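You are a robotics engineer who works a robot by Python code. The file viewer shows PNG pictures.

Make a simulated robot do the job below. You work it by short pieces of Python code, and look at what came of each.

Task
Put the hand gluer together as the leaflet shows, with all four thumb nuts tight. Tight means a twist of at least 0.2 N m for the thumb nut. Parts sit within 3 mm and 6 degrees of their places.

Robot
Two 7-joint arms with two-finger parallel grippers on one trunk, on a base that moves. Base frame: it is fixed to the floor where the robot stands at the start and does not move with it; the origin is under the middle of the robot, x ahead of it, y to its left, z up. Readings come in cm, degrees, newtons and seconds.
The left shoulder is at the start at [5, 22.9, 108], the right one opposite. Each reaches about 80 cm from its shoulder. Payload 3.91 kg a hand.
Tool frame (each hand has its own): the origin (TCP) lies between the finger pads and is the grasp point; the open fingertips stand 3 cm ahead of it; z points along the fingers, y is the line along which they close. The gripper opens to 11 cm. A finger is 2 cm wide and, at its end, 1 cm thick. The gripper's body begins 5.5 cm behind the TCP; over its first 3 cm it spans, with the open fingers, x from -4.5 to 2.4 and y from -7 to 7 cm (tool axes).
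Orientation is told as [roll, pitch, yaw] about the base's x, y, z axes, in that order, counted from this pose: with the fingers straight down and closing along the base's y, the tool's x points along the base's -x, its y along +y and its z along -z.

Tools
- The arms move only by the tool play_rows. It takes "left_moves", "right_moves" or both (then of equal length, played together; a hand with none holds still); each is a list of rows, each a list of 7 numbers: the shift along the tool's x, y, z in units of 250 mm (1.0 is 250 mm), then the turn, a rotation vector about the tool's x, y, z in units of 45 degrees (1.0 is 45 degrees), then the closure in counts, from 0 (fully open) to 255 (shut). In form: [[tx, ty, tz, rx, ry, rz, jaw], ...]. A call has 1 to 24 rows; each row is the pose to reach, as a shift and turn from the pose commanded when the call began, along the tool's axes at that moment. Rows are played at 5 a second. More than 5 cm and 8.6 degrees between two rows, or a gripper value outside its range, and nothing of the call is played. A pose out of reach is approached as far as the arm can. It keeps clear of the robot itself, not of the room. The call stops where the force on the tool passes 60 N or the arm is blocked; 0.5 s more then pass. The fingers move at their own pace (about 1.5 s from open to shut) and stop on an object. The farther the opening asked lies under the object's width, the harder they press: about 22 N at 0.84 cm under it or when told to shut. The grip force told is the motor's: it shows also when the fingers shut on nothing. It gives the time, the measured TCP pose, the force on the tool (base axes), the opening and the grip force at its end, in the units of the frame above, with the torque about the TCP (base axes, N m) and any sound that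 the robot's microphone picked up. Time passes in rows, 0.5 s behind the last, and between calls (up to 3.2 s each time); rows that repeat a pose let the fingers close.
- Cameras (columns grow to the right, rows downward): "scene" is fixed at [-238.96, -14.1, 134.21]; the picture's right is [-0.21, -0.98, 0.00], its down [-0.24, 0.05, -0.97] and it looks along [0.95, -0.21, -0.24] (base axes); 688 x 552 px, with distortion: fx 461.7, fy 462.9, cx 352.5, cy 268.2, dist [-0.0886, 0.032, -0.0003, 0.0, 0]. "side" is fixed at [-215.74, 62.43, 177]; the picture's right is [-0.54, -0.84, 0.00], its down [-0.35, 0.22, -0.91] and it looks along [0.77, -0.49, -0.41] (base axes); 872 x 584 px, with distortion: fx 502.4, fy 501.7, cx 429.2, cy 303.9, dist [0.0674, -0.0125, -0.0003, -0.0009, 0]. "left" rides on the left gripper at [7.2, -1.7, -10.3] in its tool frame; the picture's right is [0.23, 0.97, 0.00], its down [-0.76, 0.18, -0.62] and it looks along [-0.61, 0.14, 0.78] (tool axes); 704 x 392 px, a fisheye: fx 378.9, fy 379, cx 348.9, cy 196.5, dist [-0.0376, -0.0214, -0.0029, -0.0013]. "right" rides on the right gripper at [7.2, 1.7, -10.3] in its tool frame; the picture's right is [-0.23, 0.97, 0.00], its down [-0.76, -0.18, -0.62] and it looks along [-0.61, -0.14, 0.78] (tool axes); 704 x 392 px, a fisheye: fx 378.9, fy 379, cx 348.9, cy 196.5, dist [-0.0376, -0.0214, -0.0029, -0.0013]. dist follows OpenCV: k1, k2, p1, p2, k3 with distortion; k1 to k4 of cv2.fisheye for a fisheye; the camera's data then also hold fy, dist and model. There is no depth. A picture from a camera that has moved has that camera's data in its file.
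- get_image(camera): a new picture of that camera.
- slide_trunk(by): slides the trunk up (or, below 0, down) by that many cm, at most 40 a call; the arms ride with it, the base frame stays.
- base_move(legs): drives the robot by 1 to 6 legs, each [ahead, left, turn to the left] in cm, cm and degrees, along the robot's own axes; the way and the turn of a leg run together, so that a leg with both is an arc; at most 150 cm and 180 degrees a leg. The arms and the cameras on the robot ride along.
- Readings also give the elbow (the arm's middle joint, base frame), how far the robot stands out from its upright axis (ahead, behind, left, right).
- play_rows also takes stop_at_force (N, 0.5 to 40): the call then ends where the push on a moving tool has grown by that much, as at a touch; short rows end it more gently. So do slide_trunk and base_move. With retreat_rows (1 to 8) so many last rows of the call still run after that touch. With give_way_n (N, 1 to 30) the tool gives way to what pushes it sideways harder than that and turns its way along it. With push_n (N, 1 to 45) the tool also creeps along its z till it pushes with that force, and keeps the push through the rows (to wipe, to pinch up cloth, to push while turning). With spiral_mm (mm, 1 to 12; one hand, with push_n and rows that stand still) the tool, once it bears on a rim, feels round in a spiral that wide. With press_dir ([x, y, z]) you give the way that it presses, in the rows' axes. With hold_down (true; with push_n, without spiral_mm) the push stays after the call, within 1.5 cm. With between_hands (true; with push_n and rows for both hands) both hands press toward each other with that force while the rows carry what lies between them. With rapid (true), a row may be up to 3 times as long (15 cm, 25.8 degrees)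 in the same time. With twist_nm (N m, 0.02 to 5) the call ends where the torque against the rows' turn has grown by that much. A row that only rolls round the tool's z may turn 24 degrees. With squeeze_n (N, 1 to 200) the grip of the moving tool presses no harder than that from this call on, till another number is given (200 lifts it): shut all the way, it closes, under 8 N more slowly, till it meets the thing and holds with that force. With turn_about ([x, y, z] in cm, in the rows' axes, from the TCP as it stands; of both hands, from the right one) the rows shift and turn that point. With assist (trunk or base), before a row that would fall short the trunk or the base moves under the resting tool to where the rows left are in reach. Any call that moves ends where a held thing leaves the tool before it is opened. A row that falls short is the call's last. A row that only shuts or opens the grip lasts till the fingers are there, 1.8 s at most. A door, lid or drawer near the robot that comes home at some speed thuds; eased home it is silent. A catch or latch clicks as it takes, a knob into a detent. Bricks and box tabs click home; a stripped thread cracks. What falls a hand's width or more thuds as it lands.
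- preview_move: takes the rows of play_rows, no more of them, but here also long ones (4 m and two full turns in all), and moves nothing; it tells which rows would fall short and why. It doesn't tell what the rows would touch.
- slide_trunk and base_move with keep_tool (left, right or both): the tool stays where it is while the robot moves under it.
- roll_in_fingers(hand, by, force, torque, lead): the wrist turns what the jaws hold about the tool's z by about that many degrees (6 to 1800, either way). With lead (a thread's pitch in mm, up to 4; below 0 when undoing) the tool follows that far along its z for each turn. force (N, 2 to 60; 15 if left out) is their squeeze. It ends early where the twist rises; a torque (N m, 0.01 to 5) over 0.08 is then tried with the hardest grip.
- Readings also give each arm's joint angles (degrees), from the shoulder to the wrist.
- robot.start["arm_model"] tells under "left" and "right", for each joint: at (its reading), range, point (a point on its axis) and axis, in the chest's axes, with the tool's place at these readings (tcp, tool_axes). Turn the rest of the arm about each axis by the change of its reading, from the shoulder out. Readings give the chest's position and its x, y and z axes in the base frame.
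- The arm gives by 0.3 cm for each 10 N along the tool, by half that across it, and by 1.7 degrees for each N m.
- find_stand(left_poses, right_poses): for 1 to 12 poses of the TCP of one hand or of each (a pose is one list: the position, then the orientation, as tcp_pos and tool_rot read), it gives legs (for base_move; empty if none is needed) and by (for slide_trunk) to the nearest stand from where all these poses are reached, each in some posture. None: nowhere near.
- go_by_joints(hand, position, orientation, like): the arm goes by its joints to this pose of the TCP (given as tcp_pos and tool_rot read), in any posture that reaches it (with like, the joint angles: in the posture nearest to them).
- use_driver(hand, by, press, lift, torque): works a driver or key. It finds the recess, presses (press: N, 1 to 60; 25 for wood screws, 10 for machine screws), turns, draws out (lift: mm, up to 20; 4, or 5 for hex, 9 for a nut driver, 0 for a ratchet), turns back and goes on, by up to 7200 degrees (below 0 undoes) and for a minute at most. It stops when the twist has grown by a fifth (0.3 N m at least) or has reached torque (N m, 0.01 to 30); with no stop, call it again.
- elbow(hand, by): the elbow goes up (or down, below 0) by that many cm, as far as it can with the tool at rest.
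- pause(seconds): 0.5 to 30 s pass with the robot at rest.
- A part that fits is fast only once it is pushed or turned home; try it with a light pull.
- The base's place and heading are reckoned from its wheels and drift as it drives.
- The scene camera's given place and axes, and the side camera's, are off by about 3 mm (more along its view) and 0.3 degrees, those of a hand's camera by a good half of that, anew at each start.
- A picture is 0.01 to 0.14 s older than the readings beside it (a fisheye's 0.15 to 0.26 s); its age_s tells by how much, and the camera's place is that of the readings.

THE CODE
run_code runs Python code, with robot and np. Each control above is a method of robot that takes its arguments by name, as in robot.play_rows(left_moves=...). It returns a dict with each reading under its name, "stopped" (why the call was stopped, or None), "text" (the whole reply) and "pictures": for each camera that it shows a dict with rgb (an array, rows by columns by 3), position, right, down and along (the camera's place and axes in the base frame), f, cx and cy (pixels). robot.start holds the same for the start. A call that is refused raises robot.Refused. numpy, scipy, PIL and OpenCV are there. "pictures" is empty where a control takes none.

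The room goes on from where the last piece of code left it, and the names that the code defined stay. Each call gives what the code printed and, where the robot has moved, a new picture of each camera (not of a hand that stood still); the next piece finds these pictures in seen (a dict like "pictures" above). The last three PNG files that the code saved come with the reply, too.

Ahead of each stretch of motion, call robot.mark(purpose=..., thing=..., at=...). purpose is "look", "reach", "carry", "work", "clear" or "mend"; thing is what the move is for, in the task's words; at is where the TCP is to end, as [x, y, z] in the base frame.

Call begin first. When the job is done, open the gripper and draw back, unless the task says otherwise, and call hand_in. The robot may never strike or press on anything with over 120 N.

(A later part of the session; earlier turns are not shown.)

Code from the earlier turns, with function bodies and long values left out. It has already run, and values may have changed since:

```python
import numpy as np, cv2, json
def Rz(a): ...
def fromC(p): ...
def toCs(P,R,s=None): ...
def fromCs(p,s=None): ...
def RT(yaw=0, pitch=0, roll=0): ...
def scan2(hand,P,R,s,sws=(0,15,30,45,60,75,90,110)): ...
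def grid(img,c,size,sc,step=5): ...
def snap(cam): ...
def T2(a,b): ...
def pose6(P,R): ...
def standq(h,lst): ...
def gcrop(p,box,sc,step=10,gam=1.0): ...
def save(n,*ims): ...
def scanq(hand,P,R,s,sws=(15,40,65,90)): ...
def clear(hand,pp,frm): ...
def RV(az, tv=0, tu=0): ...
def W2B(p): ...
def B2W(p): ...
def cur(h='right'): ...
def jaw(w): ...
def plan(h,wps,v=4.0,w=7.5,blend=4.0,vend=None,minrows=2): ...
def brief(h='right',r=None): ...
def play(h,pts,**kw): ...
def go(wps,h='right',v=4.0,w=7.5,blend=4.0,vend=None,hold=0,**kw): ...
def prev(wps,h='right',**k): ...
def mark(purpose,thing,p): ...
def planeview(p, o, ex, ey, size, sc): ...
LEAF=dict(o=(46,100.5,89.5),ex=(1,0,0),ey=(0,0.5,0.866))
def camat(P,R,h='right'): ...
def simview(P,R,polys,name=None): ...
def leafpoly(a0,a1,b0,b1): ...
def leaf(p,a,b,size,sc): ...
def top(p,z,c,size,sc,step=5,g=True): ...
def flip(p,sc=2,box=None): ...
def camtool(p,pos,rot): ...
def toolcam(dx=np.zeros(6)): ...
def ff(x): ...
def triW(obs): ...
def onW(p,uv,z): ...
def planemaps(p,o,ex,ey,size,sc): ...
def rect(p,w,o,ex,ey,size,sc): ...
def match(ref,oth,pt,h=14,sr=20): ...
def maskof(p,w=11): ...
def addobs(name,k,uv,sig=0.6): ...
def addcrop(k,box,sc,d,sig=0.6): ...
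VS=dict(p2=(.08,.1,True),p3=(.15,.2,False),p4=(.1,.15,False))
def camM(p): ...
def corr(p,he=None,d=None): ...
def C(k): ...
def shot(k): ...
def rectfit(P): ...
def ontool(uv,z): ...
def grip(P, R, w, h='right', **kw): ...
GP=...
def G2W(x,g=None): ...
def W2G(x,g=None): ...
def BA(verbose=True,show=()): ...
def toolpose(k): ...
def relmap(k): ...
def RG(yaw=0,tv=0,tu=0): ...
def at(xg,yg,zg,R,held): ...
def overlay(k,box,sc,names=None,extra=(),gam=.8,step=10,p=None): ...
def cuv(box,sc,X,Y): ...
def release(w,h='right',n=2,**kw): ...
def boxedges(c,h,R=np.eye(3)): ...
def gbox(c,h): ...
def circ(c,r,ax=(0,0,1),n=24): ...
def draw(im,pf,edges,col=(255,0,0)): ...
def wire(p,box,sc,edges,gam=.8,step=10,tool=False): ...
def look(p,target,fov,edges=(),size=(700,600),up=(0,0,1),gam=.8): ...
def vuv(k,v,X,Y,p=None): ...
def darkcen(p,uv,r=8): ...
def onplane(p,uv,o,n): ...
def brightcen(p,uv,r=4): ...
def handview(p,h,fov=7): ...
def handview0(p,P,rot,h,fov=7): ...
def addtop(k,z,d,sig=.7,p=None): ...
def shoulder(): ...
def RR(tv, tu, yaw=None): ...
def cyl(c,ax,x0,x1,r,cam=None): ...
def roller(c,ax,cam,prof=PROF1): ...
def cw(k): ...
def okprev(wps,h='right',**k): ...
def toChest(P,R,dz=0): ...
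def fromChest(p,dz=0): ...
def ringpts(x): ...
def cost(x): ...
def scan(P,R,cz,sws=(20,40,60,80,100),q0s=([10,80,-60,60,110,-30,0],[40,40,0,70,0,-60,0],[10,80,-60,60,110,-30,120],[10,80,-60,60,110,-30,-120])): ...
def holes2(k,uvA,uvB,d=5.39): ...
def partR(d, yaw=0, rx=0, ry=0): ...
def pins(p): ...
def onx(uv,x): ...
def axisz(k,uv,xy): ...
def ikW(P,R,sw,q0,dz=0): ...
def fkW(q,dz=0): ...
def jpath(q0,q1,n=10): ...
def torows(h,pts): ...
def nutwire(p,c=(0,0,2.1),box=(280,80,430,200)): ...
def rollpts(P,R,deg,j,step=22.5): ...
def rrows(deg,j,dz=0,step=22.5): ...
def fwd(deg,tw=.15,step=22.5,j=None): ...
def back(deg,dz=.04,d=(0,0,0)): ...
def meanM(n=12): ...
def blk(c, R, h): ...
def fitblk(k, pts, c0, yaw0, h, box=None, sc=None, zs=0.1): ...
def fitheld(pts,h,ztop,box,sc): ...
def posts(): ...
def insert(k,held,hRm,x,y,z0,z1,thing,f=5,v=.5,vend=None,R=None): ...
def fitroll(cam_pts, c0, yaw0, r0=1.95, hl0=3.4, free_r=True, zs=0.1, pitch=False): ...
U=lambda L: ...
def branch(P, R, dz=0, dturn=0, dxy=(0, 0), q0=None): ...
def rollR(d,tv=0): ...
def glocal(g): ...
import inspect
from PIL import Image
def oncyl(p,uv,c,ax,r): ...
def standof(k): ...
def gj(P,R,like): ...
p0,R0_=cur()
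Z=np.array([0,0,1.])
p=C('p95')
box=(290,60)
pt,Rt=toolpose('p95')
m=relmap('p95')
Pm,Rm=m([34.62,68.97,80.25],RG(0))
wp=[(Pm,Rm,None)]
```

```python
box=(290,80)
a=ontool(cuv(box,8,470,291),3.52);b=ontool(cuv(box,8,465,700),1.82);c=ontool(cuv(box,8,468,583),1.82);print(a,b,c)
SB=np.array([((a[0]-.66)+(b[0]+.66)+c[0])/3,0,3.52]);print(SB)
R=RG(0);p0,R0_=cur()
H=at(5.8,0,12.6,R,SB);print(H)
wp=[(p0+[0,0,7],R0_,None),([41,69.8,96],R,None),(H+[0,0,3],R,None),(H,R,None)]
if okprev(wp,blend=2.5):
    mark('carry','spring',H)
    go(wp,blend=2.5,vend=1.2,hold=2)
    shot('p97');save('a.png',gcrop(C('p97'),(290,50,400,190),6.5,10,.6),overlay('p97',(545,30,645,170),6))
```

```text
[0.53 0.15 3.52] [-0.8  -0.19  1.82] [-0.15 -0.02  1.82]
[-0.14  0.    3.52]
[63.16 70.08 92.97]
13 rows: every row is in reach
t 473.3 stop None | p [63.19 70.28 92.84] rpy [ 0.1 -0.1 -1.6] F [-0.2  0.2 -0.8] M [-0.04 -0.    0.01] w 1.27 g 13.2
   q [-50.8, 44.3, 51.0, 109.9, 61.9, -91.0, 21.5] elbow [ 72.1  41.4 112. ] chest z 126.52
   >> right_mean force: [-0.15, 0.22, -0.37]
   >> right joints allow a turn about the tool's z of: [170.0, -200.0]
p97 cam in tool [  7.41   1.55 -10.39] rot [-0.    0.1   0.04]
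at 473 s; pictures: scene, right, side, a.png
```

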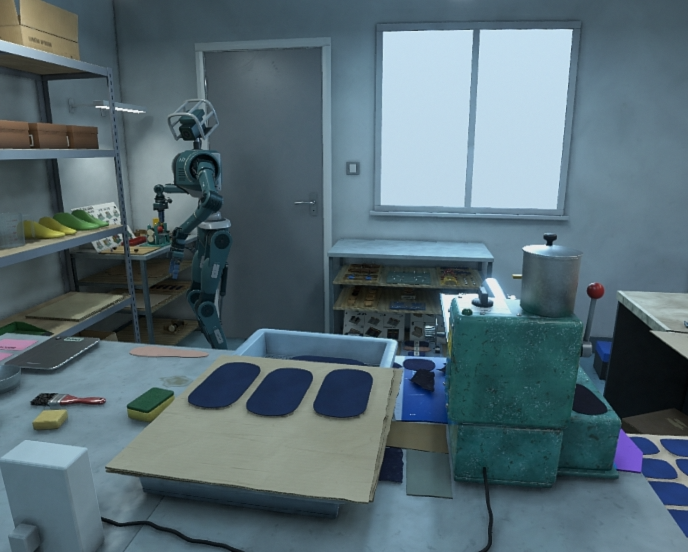

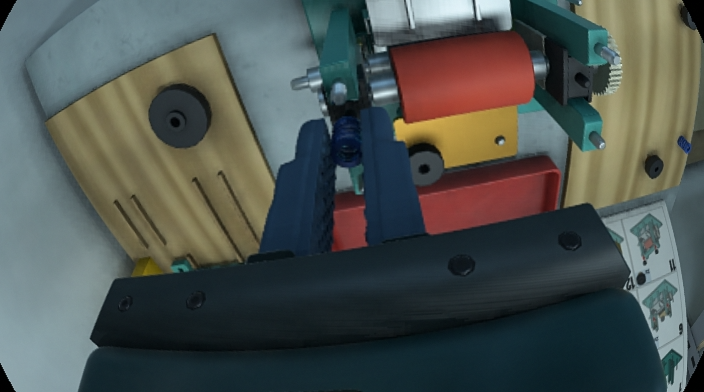

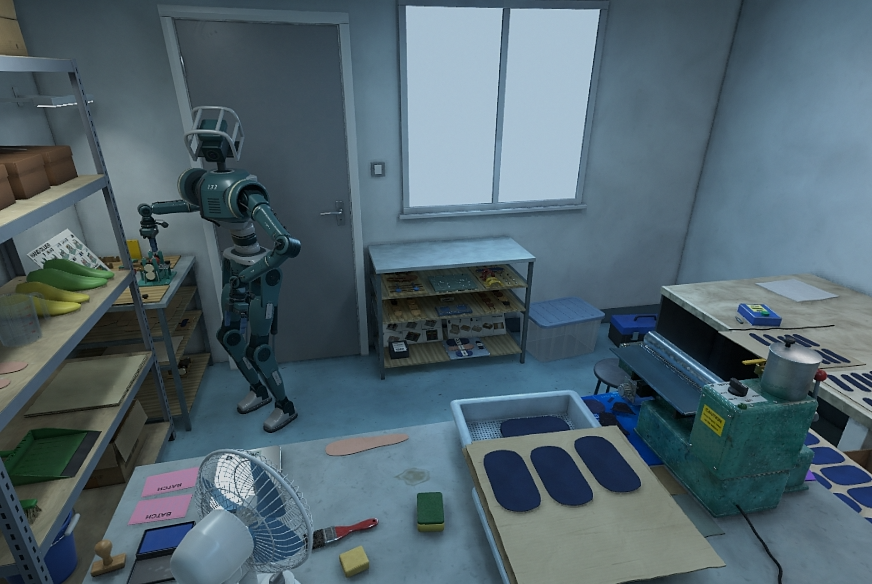

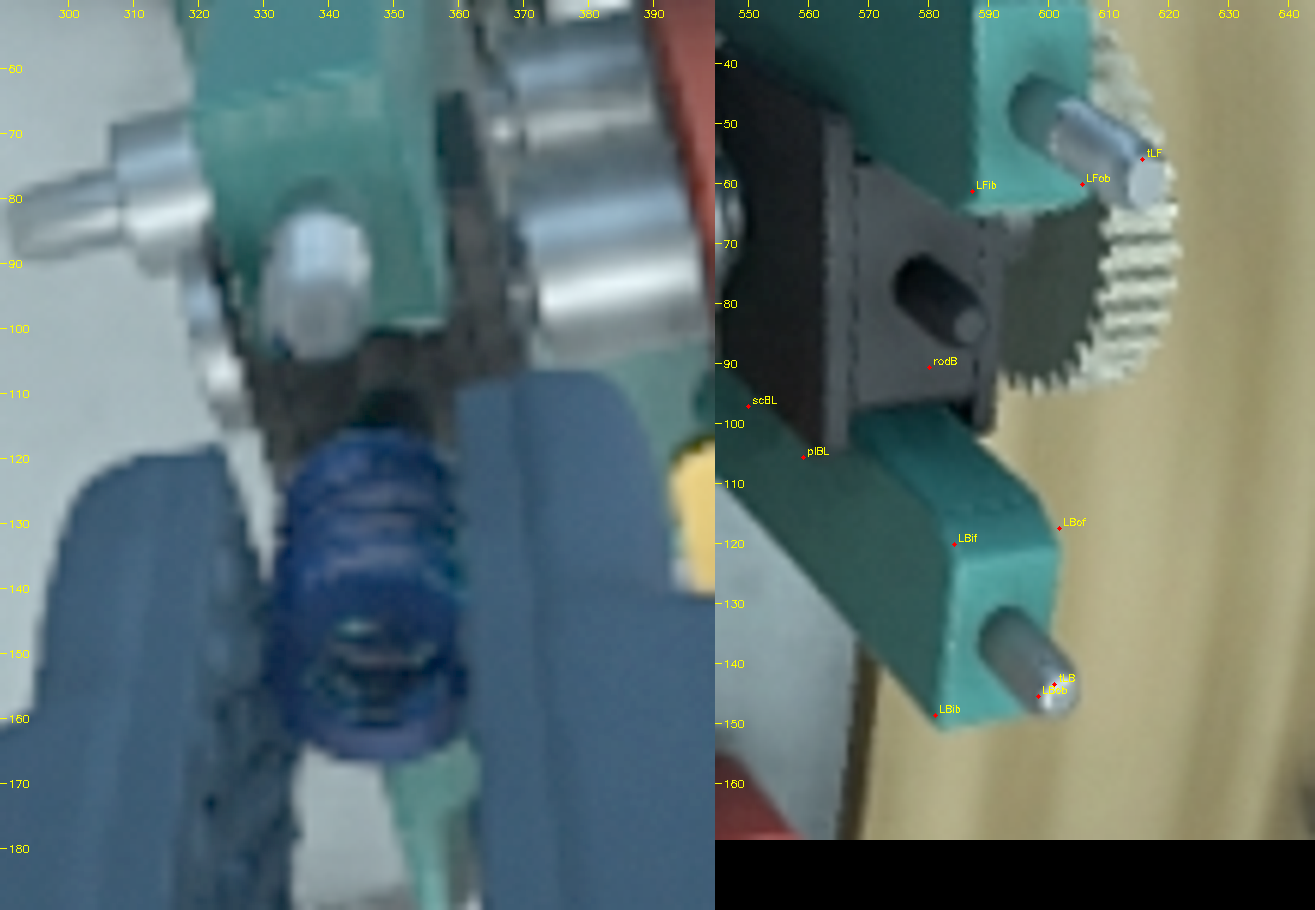

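```python
VS['p97']=(.3,.25,False)
addcrop('p97',(290,50),6.5,dict(RFof=(192,118),RFif=(382,72),RFib=(446,325),tRF=(316,316)))
addcrop('p97',(545,30),6,dict(LFib=(973-715,213),tLF=(1146-715,180),LBif=(955-715,557),LBof=(1058-715,542),LBib=(940-715,731),tLB=(1057-715,700)))
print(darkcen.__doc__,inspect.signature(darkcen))
addobs('nutB','p97',(424,168.7),.8);addobs('sLB','p97',(500,140.5),.8)
HE,DV,XP=BA(False,());print(DV['p97'])
p=C('p97');pt,Rt=toolpose('p97');print('spring bottom',W2G(pt+Rt@SB))
print('right pin foot near edge',W2G(onplane(p,cuv((290,50),6.5,386,388),G2W([0,0,10.45]),Z)))
print('left pin foot',W2G(onplane(p,cuv((545,30),6,920-715,283),G2W([0,0,10.45]),Z)),'tip',W2G(onplane(p,cuv((545,30),6,967-715,323),G2W([0,0,11.45]),Z)))
ed=cyl(G2W([5.8,0,10.45]),Z,0,1,.29)+blk(G2W([5.8,0,10.45]),Rz(GP['yaw']),2.0)+cyl(pt+Rt@SB,Z,0,1.7,.67)
save('a.png',wire(p,(300,55,400,175),7,ed,gam=.45),wire(p,(545,30,645,150),7,cyl(G2W([-5.8,0,10.45]),Z,0,1,.29)+blk(G2W([-5.8,0,10.45]),Rz(GP['yaw']),2.0),gam=.5))
```

```text
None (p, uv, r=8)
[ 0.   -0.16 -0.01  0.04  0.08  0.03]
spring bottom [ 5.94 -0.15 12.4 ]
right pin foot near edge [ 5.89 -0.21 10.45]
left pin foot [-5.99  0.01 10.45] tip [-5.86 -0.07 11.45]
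at 473 s; pictures: a.png
```

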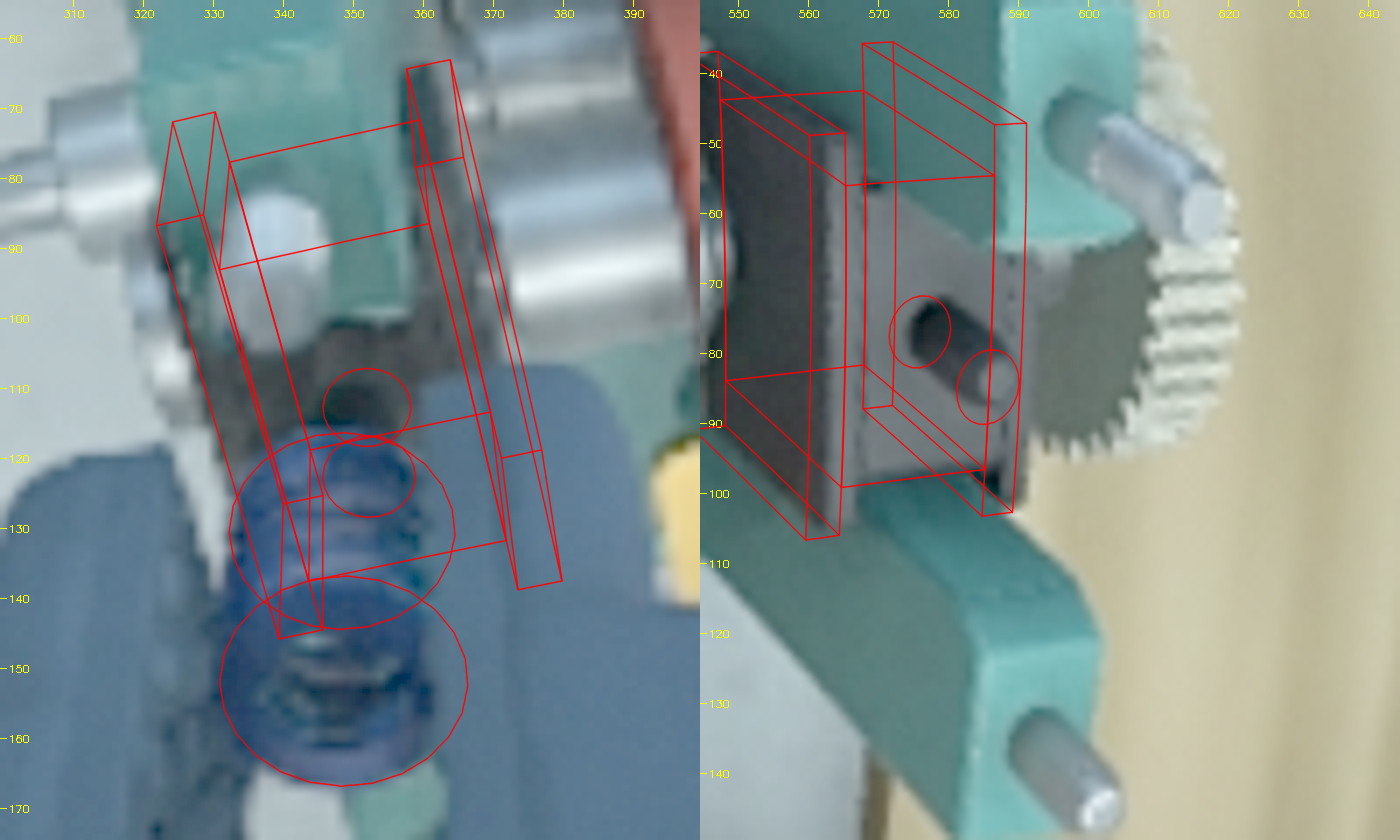

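```python
r=insert('p97',SB,None,5.86,0.03,12.3,10.4,'spring',f=3,v=.4,R=RG(0))
shot('p98');save('a.png',gcrop(C('p98'),(270,60,420,260),4.5,10,.6))
```

```text
t 475.5 stop stopped in row 8 (right hand): the force on the tool changed by as much as was asked; the commanded pose now lies on the row's line, as far along as the tool got | p [63.09 70.32 90.97] rpy [ 0.2  0.  -1. ] F [ 0.1 -0.6  1. ] M [-0.05 -0.02 -0.01] w 1.27 g 13.1
   q [-49.5, 44.4, 47.7, 107.8, 60.5, -88.5, 20.8] elbow [ 71.7  41.6 111.9] chest z 126.52
   >> right joints allow a turn about the tool's z of: [180.0, -200.0]
   >> stopped in row 8 (right hand): the force on the tool changed by as much as was asked; the commanded pose now lies on the row's line, as far along as the tool got
p98 cam in tool [  7.23   1.6  -10.44] rot [0.06 0.11 0.17]
at 475 s; pictures: scene, right, side, a.png
```

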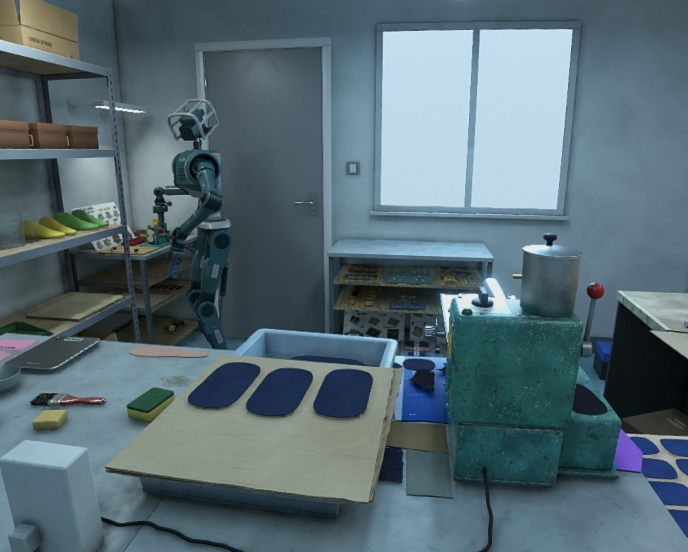

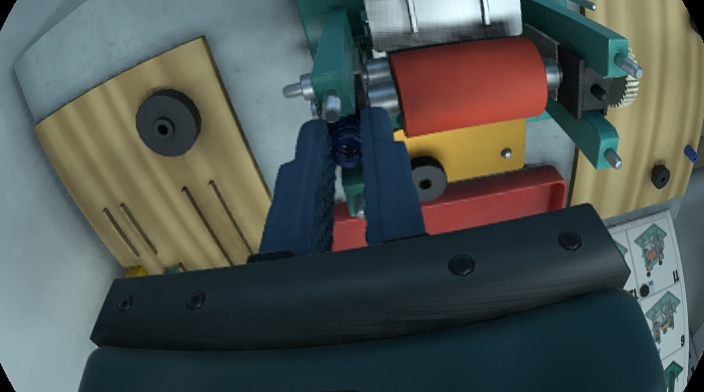

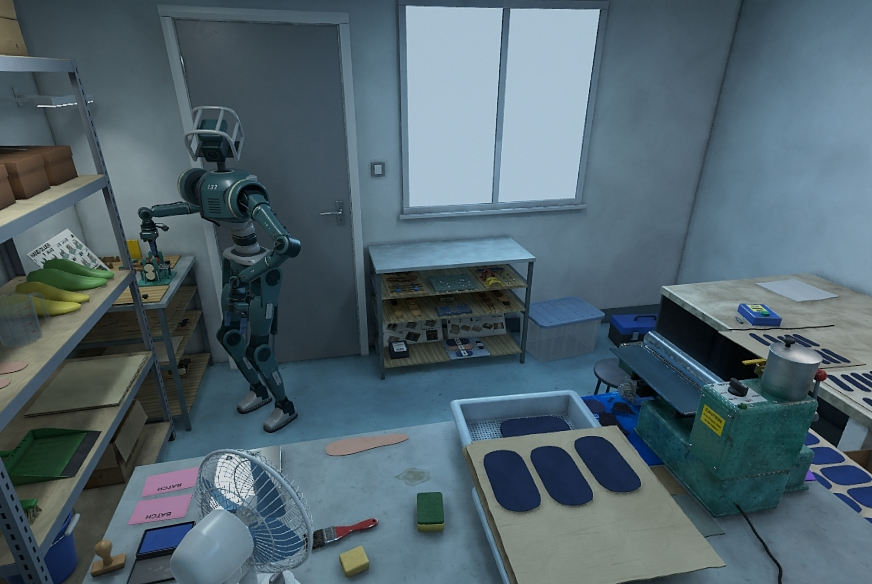

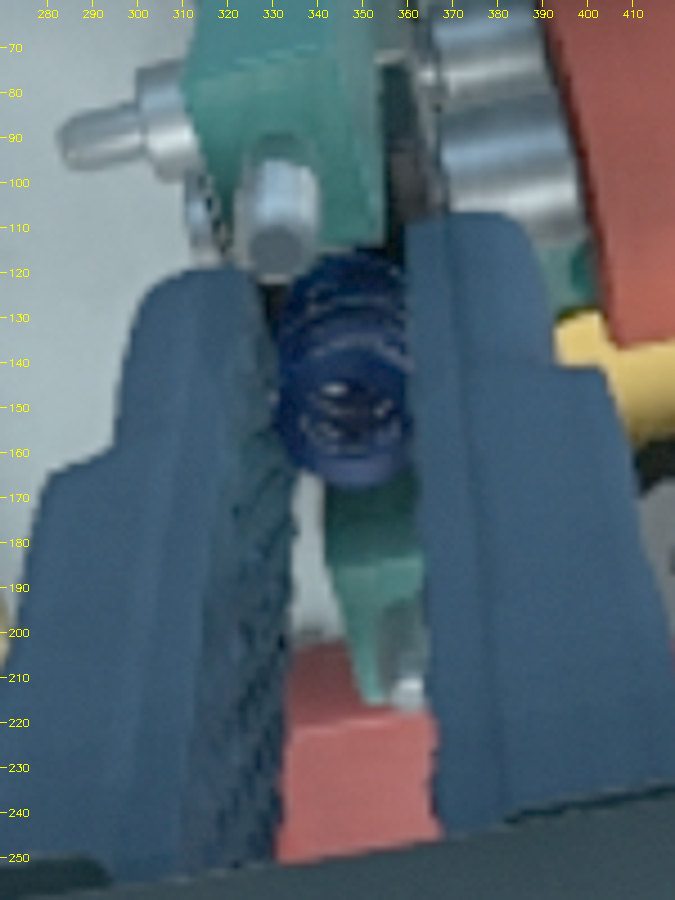

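```python
p0,R0_=cur()
wp=[(p0+[0,0,5.2],R0_,jaw(2.0)),([44,76,95.8],RG(0),None),([27.5,84.6,91],RG(0),jaw(2.5)),([27.5,84.6,84.2],RG(0),None)]
mark('clear','spring',p0+[0,0,5])
if okprev(wp,blend=2.5):
    release(2.0)
    mark('reach','spring',[27.5,84.6,80.2])
    go(wp,blend=2.5,hold=2)
    shot('p99');save('a.png',gcrop(C('p99'),(290,60,410,160),8,10,.8))
```

```text
15 rows: every row is in reach
t 476.2 stop None | p [63.09 70.32 90.96] rpy [ 0.2  0.  -1. ] F [-0.3 -0.1  0.7] M [-0.   -0.02 -0.03] w 1.98 g 0.0
   q [-49.5, 44.3, 47.7, 107.8, 60.5, -88.5, 20.8] elbow [ 71.7  41.6 111.9] chest z 126.52
   >> right_mean force: [0.16, 0.09, 0.2]
   >> right joints allow a turn about the tool's z of: [180.0, -200.0]
t 479.8 stop None | p [27.5  84.64 84.33] rpy [-0.2  0.1 -1.3] F [ 0.1  0.7 -0.3] M [-0.01 -0.04 -0.03] w 2.54 g 0.0
   q [34.8, 35.1, -32.5, 67.3, 44.9, -87.4, 48.5] elbow [ 48.6  63.1 106. ] chest z 126.49
   >> right_mean force: [0.51, 0.38, -0.11]
   >> right joints allow a turn about the tool's z of: [180.0, -230.0]
p99 cam in tool [  7.28   1.62 -10.29] rot [-0.01  0.16  0.22]
at 480 s; pictures: scene, right, side, a.png
```

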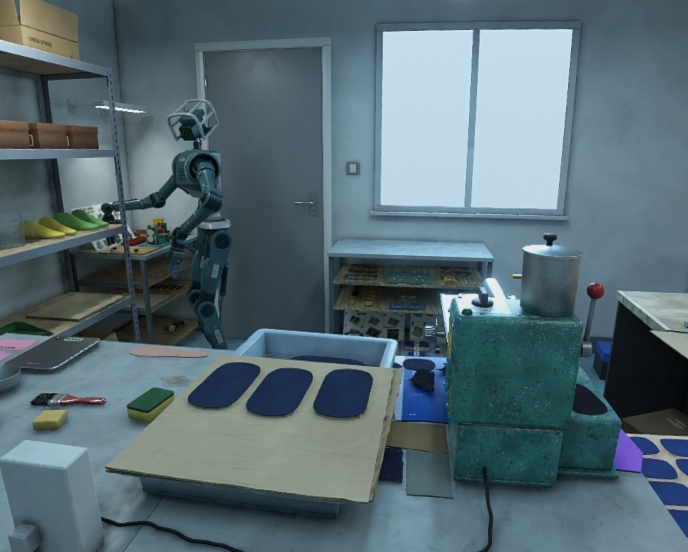

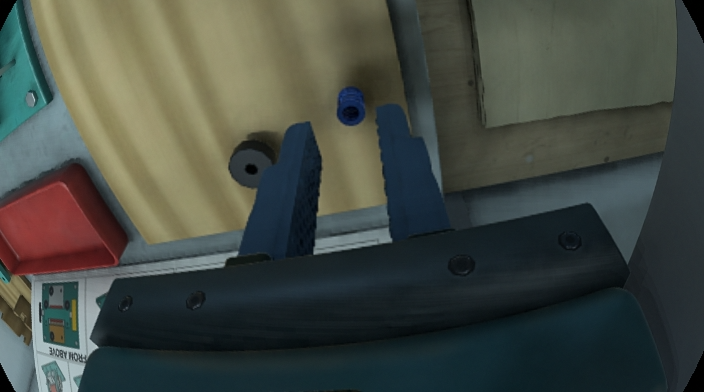

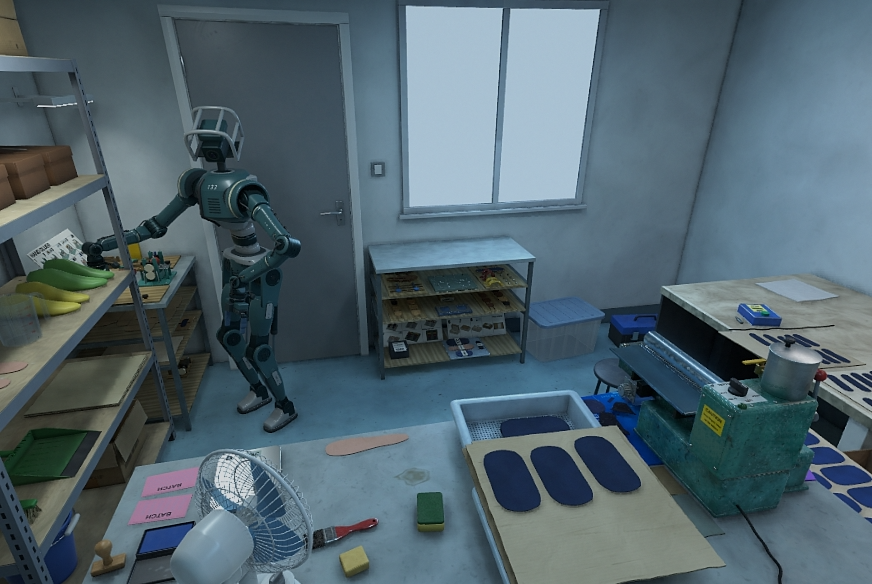

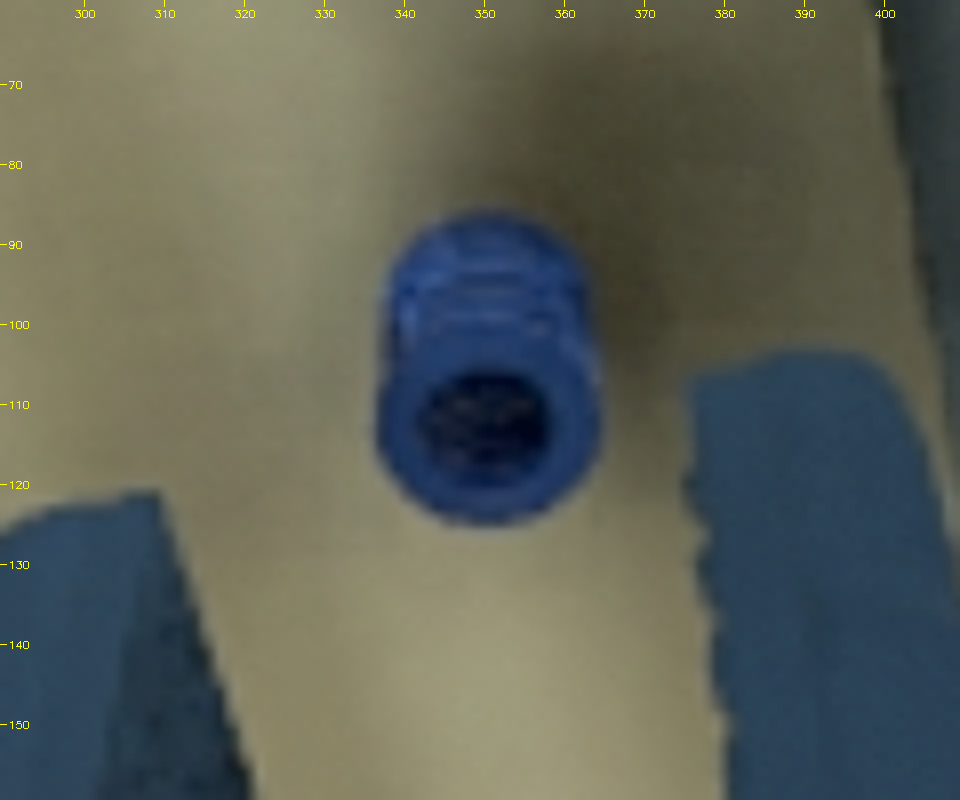

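```python
p=C('p99');c=onplane(p,cuv((290,60),8,487,427),Z*78.5,Z);print(c,toolpose('p99')[0])
m=relmap('p99');Pm,Rm=m([c[0],c[1],80.25],RG(0))
wp=[(Pm,Rm,None)]
if okprev(wp):
    r=go(wp,v=1.5,stop_at_force=6)
    if not r['stopped']:
        r=release(0.7,n=2)
        shot('p100');save('a.png',gcrop(C('p100'),(290,80,410,190),8,10,.6))
```

```text
[27.52 84.88 78.5 ] [27.54 84.53 84.16]
3 rows: every row is in reach
t 482.0 stop None | p [27.52 84.94 80.45] rpy [ 0.4 -0.3 -0.8] F [ 0.2 -0.5 -0.4] M [-0.01 -0.03  0.  ] w 2.54 g 0.0
   q [34.4, 32.3, -33.2, 59.7, 43.5, -80.8, 45.0] elbow [ 47.2  63.1 105.5] chest z 126.49
   >> right joints allow a turn about the tool's z of: [170.0, -220.0]
t 483.0 stop None | p [27.51 84.94 80.43] rpy [ 0.4 -0.3 -0.8] F [-0.5  0.1 -0.3] M [-0.02  0.02  0.01] w 1.23 g 14.4
   q [34.4, 32.3, -33.2, 59.6, 43.5, -80.8, 45.0] elbow [ 47.2  63.1 105.5] chest z 126.49
   >> right_mean force: [0.07, 0.11, 0.03]
   >> right joints allow a turn about the tool's z of: [170.0, -220.0]
p100 cam in tool [  7.17   1.68 -10.28] rot [0.08 0.22 0.26]
at 483 s; pictures: scene, right, side, a.png
```

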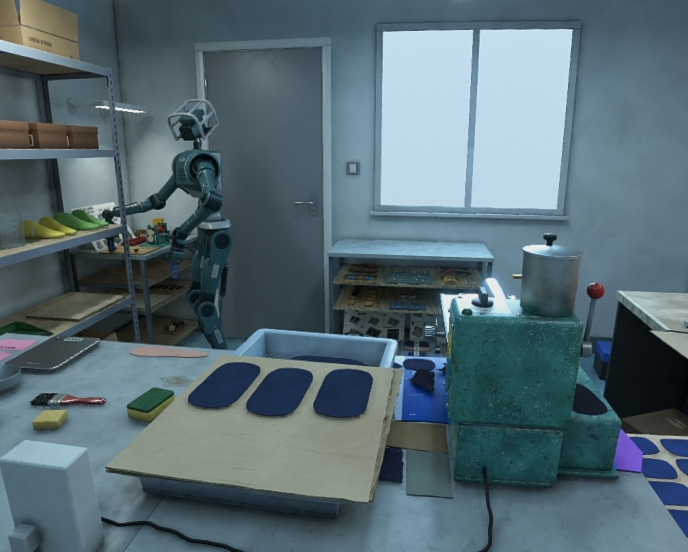

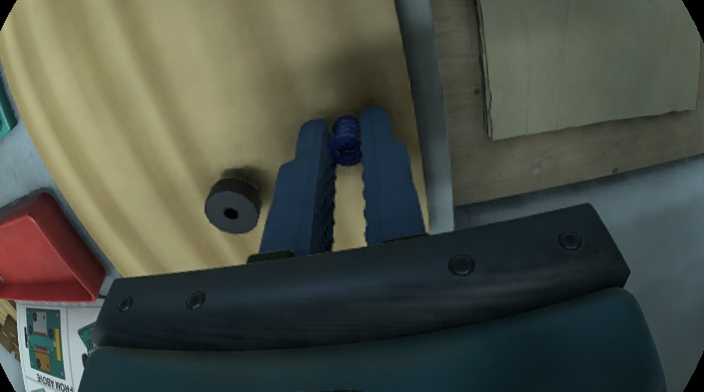

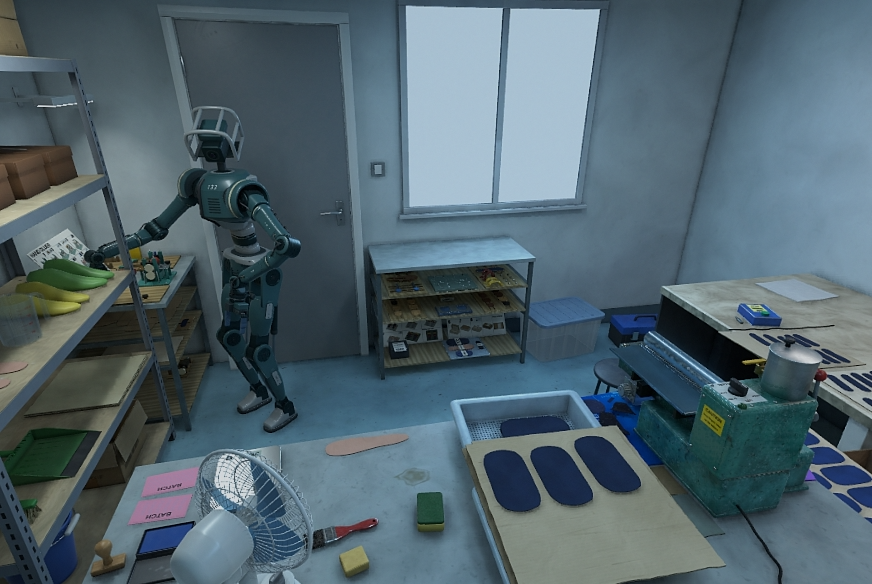

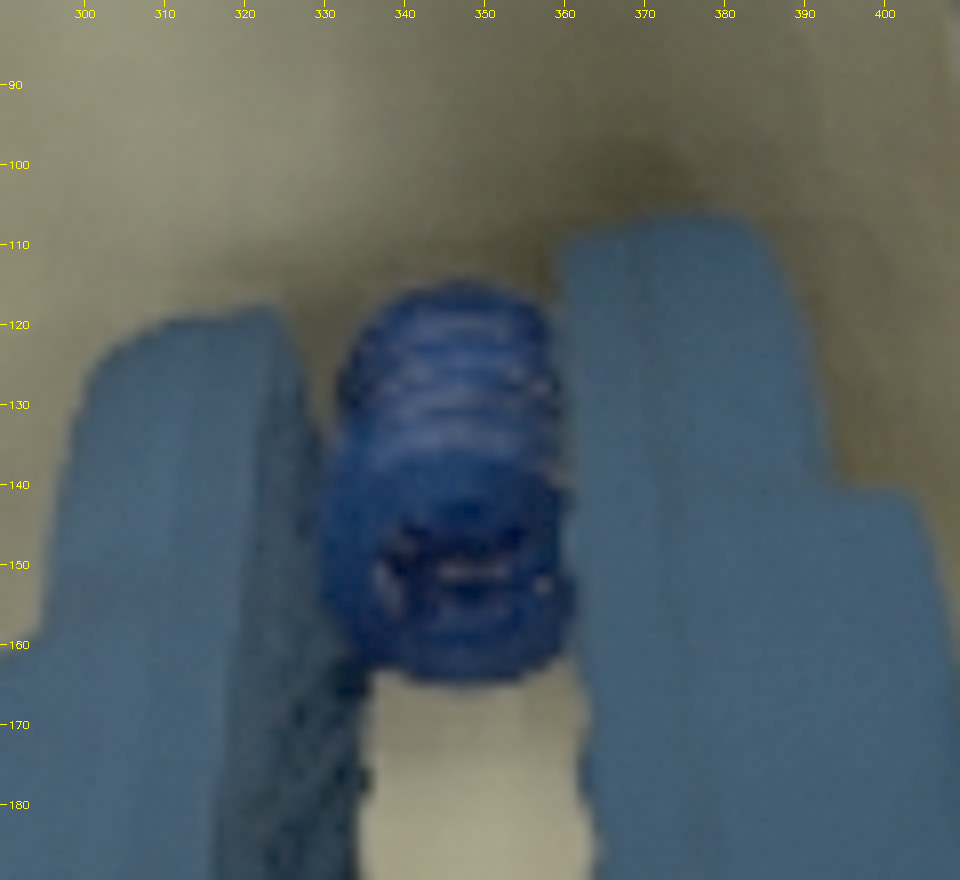

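```python
box=(290,80)
a=ontool(cuv(box,8,465,280),3.57);b=ontool(cuv(box,8,465,686),1.87);print(a,b)
SB=np.array([((a[0]-.66)+(b[0]+.66))/2,0,3.57]);print(SB)
R=RG(0);p0,R0_=cur()
H=at(-5.86,0.05,12.7,R,SB);print(H)
wp=[(p0+[0,0,6],R0_,None),([41,76,96],R,None),(H+[0,0,3],R,None),(H,R,None)]
if okprev(wp,blend=2.5):
    mark('carry','spring',H)
    go(wp,blend=2.5,vend=1.2,hold=2)
    shot('p101');save('a.png',gcrop(C('p101'),(290,50,400,190),6.5,10,.6),overlay('p101',(80,90,190,240),6))
```

```text
[0.57 0.14 3.57] [-0.75 -0.17  1.87]
[-0.09  0.    3.57]
[51.5  70.43 93.12]
12 rows: every row is in reach
t 486.4 stop None | p [51.47 70.53 93.15] rpy [-0.1  0.1 -1.3] F [ 0.1 -0.1 -0.1] M [0.02 0.03 0.02] w 1.22 g 13.3
   q [-41.1, 55.4, 32.1, 119.4, 61.0, -90.8, 46.1] elbow [ 71.2  48.2 112.9] chest z 126.49
   >> right_mean force: [-0.08, -0.06, -0.53]
   >> right joints allow a turn about the tool's z of: [140.0, -220.0]
p101 cam in tool [  7.18   1.84 -10.48] rot [0.16 0.07 0.27]
at 486 s; pictures: scene, right, side, a.png
```

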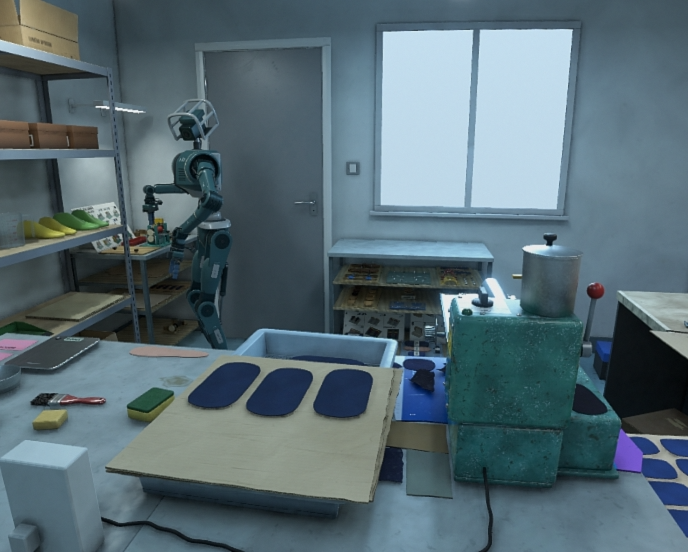

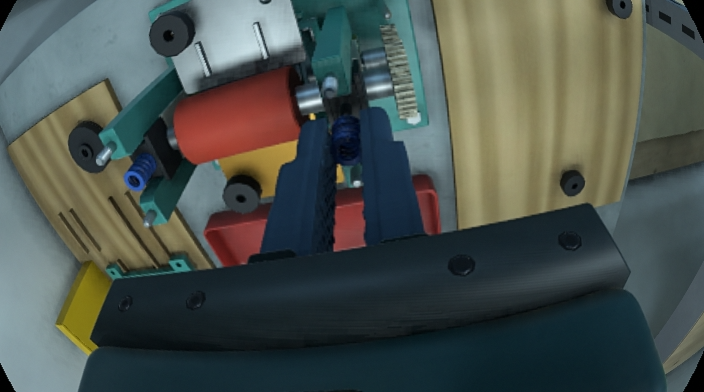

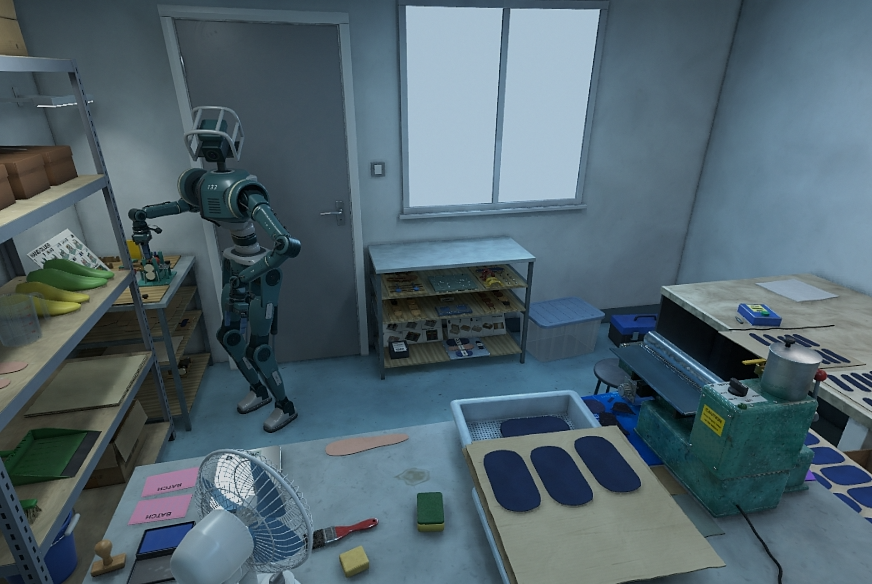

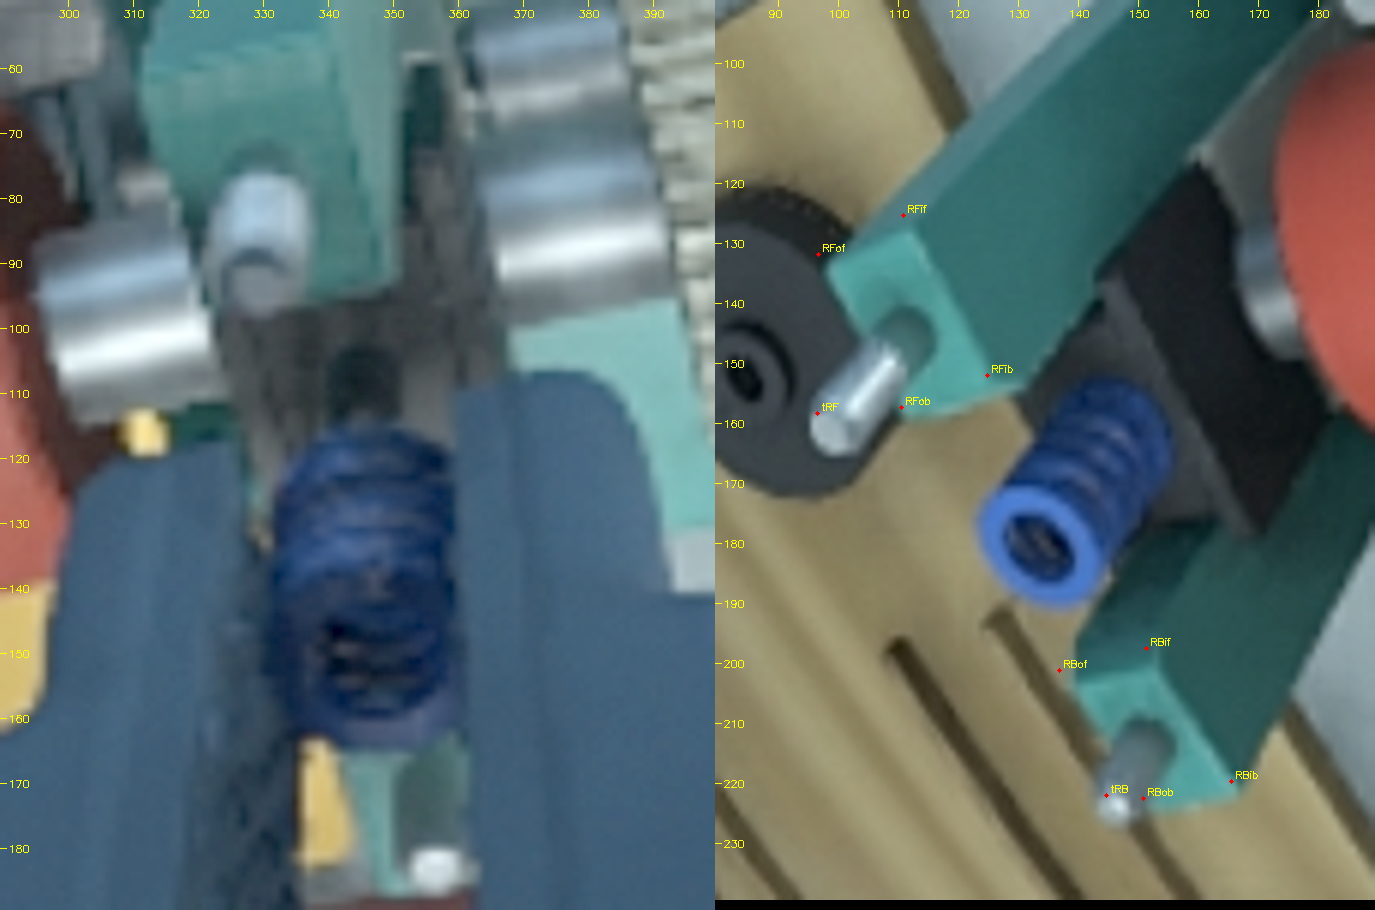

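```python
VS['p101']=(.3,.25,False)
addcrop('p101',(290,50),6.5,dict(LFif=(143,90),LFof=(328,48),LFob=(398,282),tLF=(254,281),tLB=(435,870)))
addcrop('p101',(80,90),6,dict(RFof=(828-715,265),RFif=(914-715,231),RFib=(1002-715,391),RFob=(910-715,420),tRF=(832-715,432),RBif=(1159-715,665),RBof=(1072-715,686),RBib=(1243-715,794),tRB=(1115-715,808)))
HE,DV,XP=BA(False,());print(DV['p101'])
p=C('p101');pt,Rt=toolpose('p101');print('spring bottom',W2G(pt+Rt@SB))
print('left pin foot near edge',W2G(onplane(p,cuv((290,50),6.5,364,345),G2W([0,0,10.45]),Z)))
print('right spring top',W2G(onplane(p,cuv((80,90),6,1040-715,546),G2W([0,0,12.15]),Z)))
```

```text
[-0.01 -0.25 -0.01  0.05  0.01  0.26]
spring bottom [-5.97 -0.07 12.76]
left pin foot near edge [-5.88 -0.26 10.45]
right spring top [ 6.03  0.19 12.15]
at 486 s; pictures: none, as the robot has not moved
```

```python
r=insert('p101',SB,None,-5.88,0.0,12.4,10.42,'spring',f=3,v=.4,R=RG(0))
shot('p102');save('a.png',gcrop(C('p102'),(270,60,420,260),4.5,10,.6))
```

```text
t 488.6 stop stopped in row 8 (right hand): the force on the tool changed by as much as was asked; the commanded pose now lies on the row's line, as far along as the tool got | p [51.54 70.53 91.2 ] rpy [-0.1  0.1 -1.3] F [ 0.5 -0.   0.4] M [ 0.   -0.01  0.  ] w 1.22 g 13.2
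   q [-40.3, 54.9, 28.5, 117.0, 59.0, -87.8, 45.3] elbow [ 71.3  47.8 112.3] chest z 126.49
   >> right joints allow a turn about the tool's z of: [150.0, -220.0]
   >> stopped in row 8 (right hand): the force on the tool changed by as much as was asked; the commanded pose now lies on the row's line, as far along as the tool got
p102 cam in tool [  7.02   1.51 -10.26] rot [0.1  0.09 0.18]
at 489 s; pictures: scene, right, side, a.png
```

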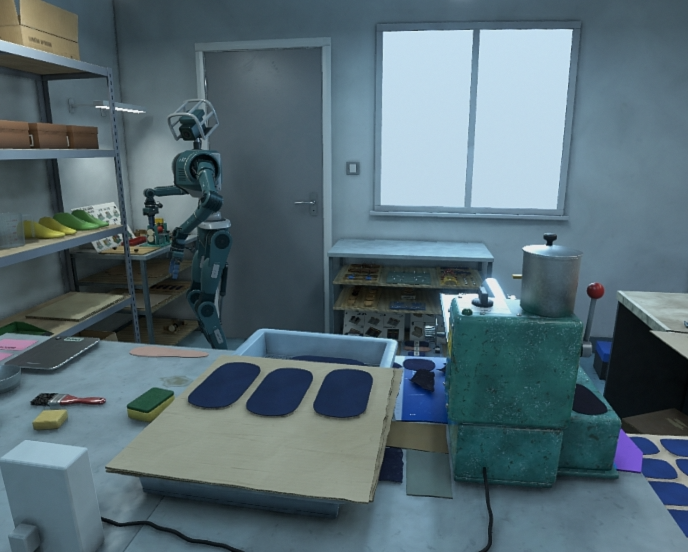

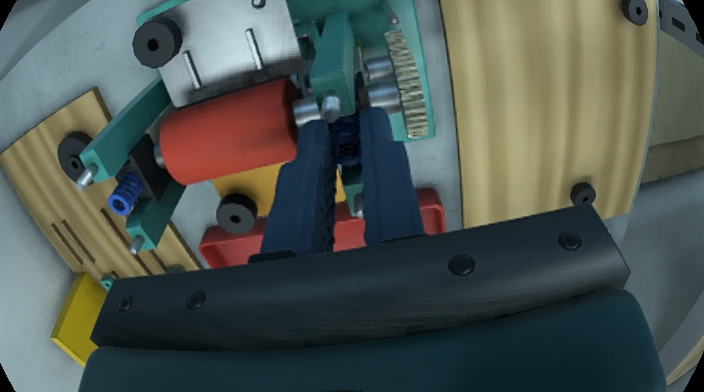

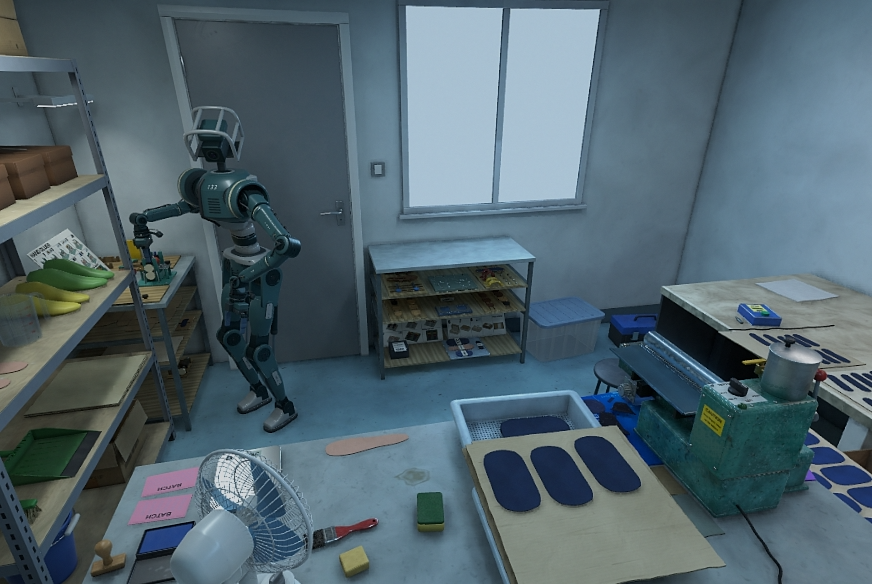

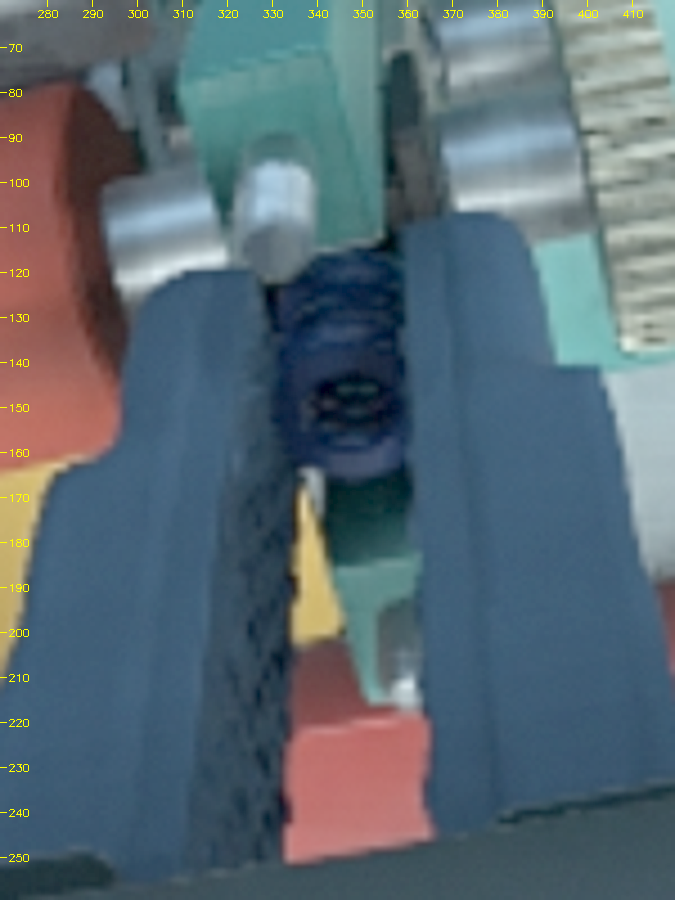

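```python
P=np.array([81.4,89.7,78.])
o=[]
for k in ('p74','p75','p79','p80','p38','p39'):
    p=C(k);D=np.linalg.norm(P-B2W(p['position']));o.append(look(p,P,np.degrees(17/D),(),(460,400),gam=.8)[0])
Image.fromarray(np.vstack([np.hstack(o[:3]),np.hstack(o[3:])])).save('a.png')
```

```text
at 489 s; pictures: a.png
```

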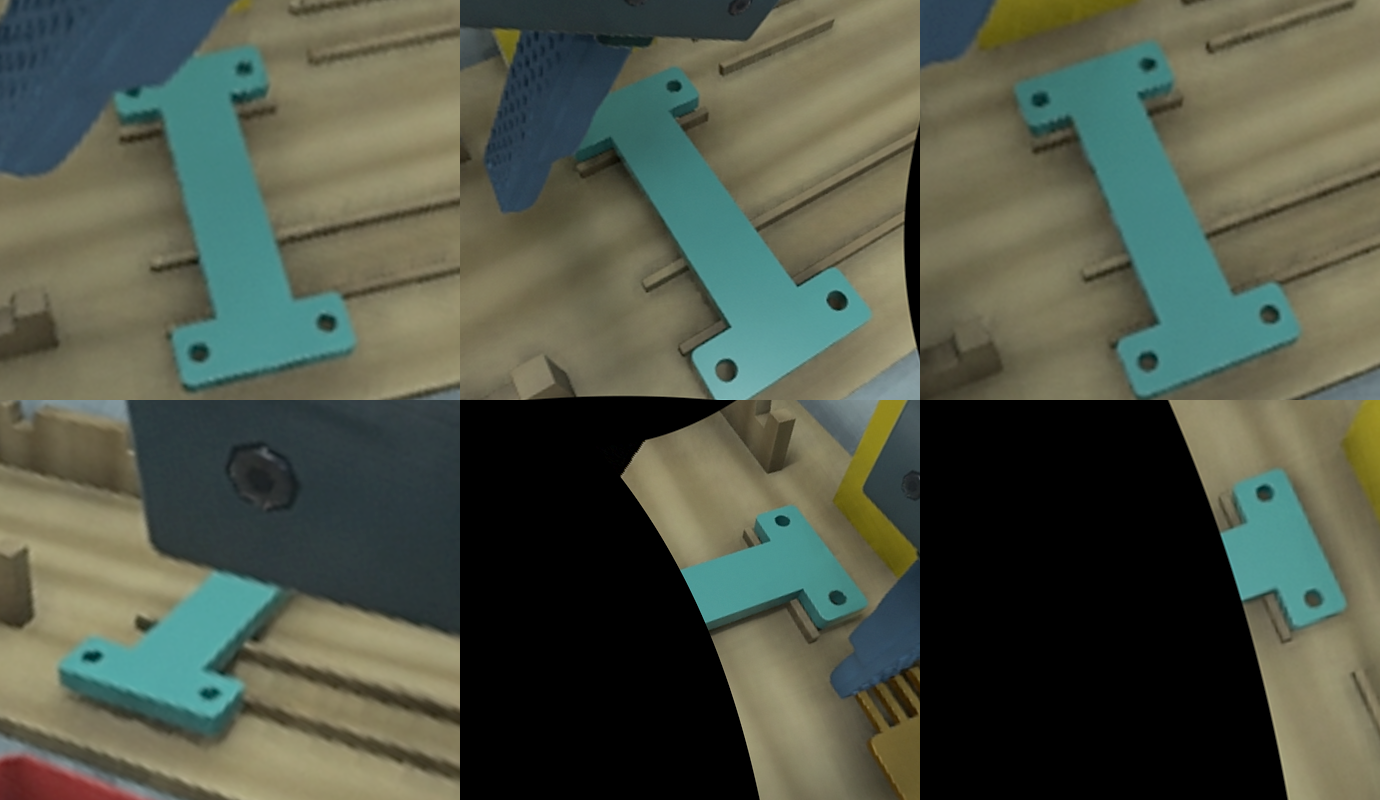

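```python
print(LEAF)
for k in ('p3','p4','p6'):
    print(k,B2W(C(k)['position']))
a=leaf(C('p4'),0,0,(46,32),30) if False else None
im=[leaf(C(k),0,0,(46,32),15) for k in ('p4','p6')]
save('a.png',*im)
save('b.png',top(C('p75'),78.1,(81.4,89.7),(17,10),40,1),top(C('p79'),78.1,(81.4,89.7),(17,10),40,1))
```

```text
{'o': (46, 100.5, 89.5), 'ex': (1, 0, 0), 'ey': (0, 0.5, 0.866)}
p3 [ 31.35  58.74 109.  ]
p4 [ 40.04  84.39 106.5 ]
p6 [42.   74.6  99.19]
at 489 s; pictures: a.png, b.png
```

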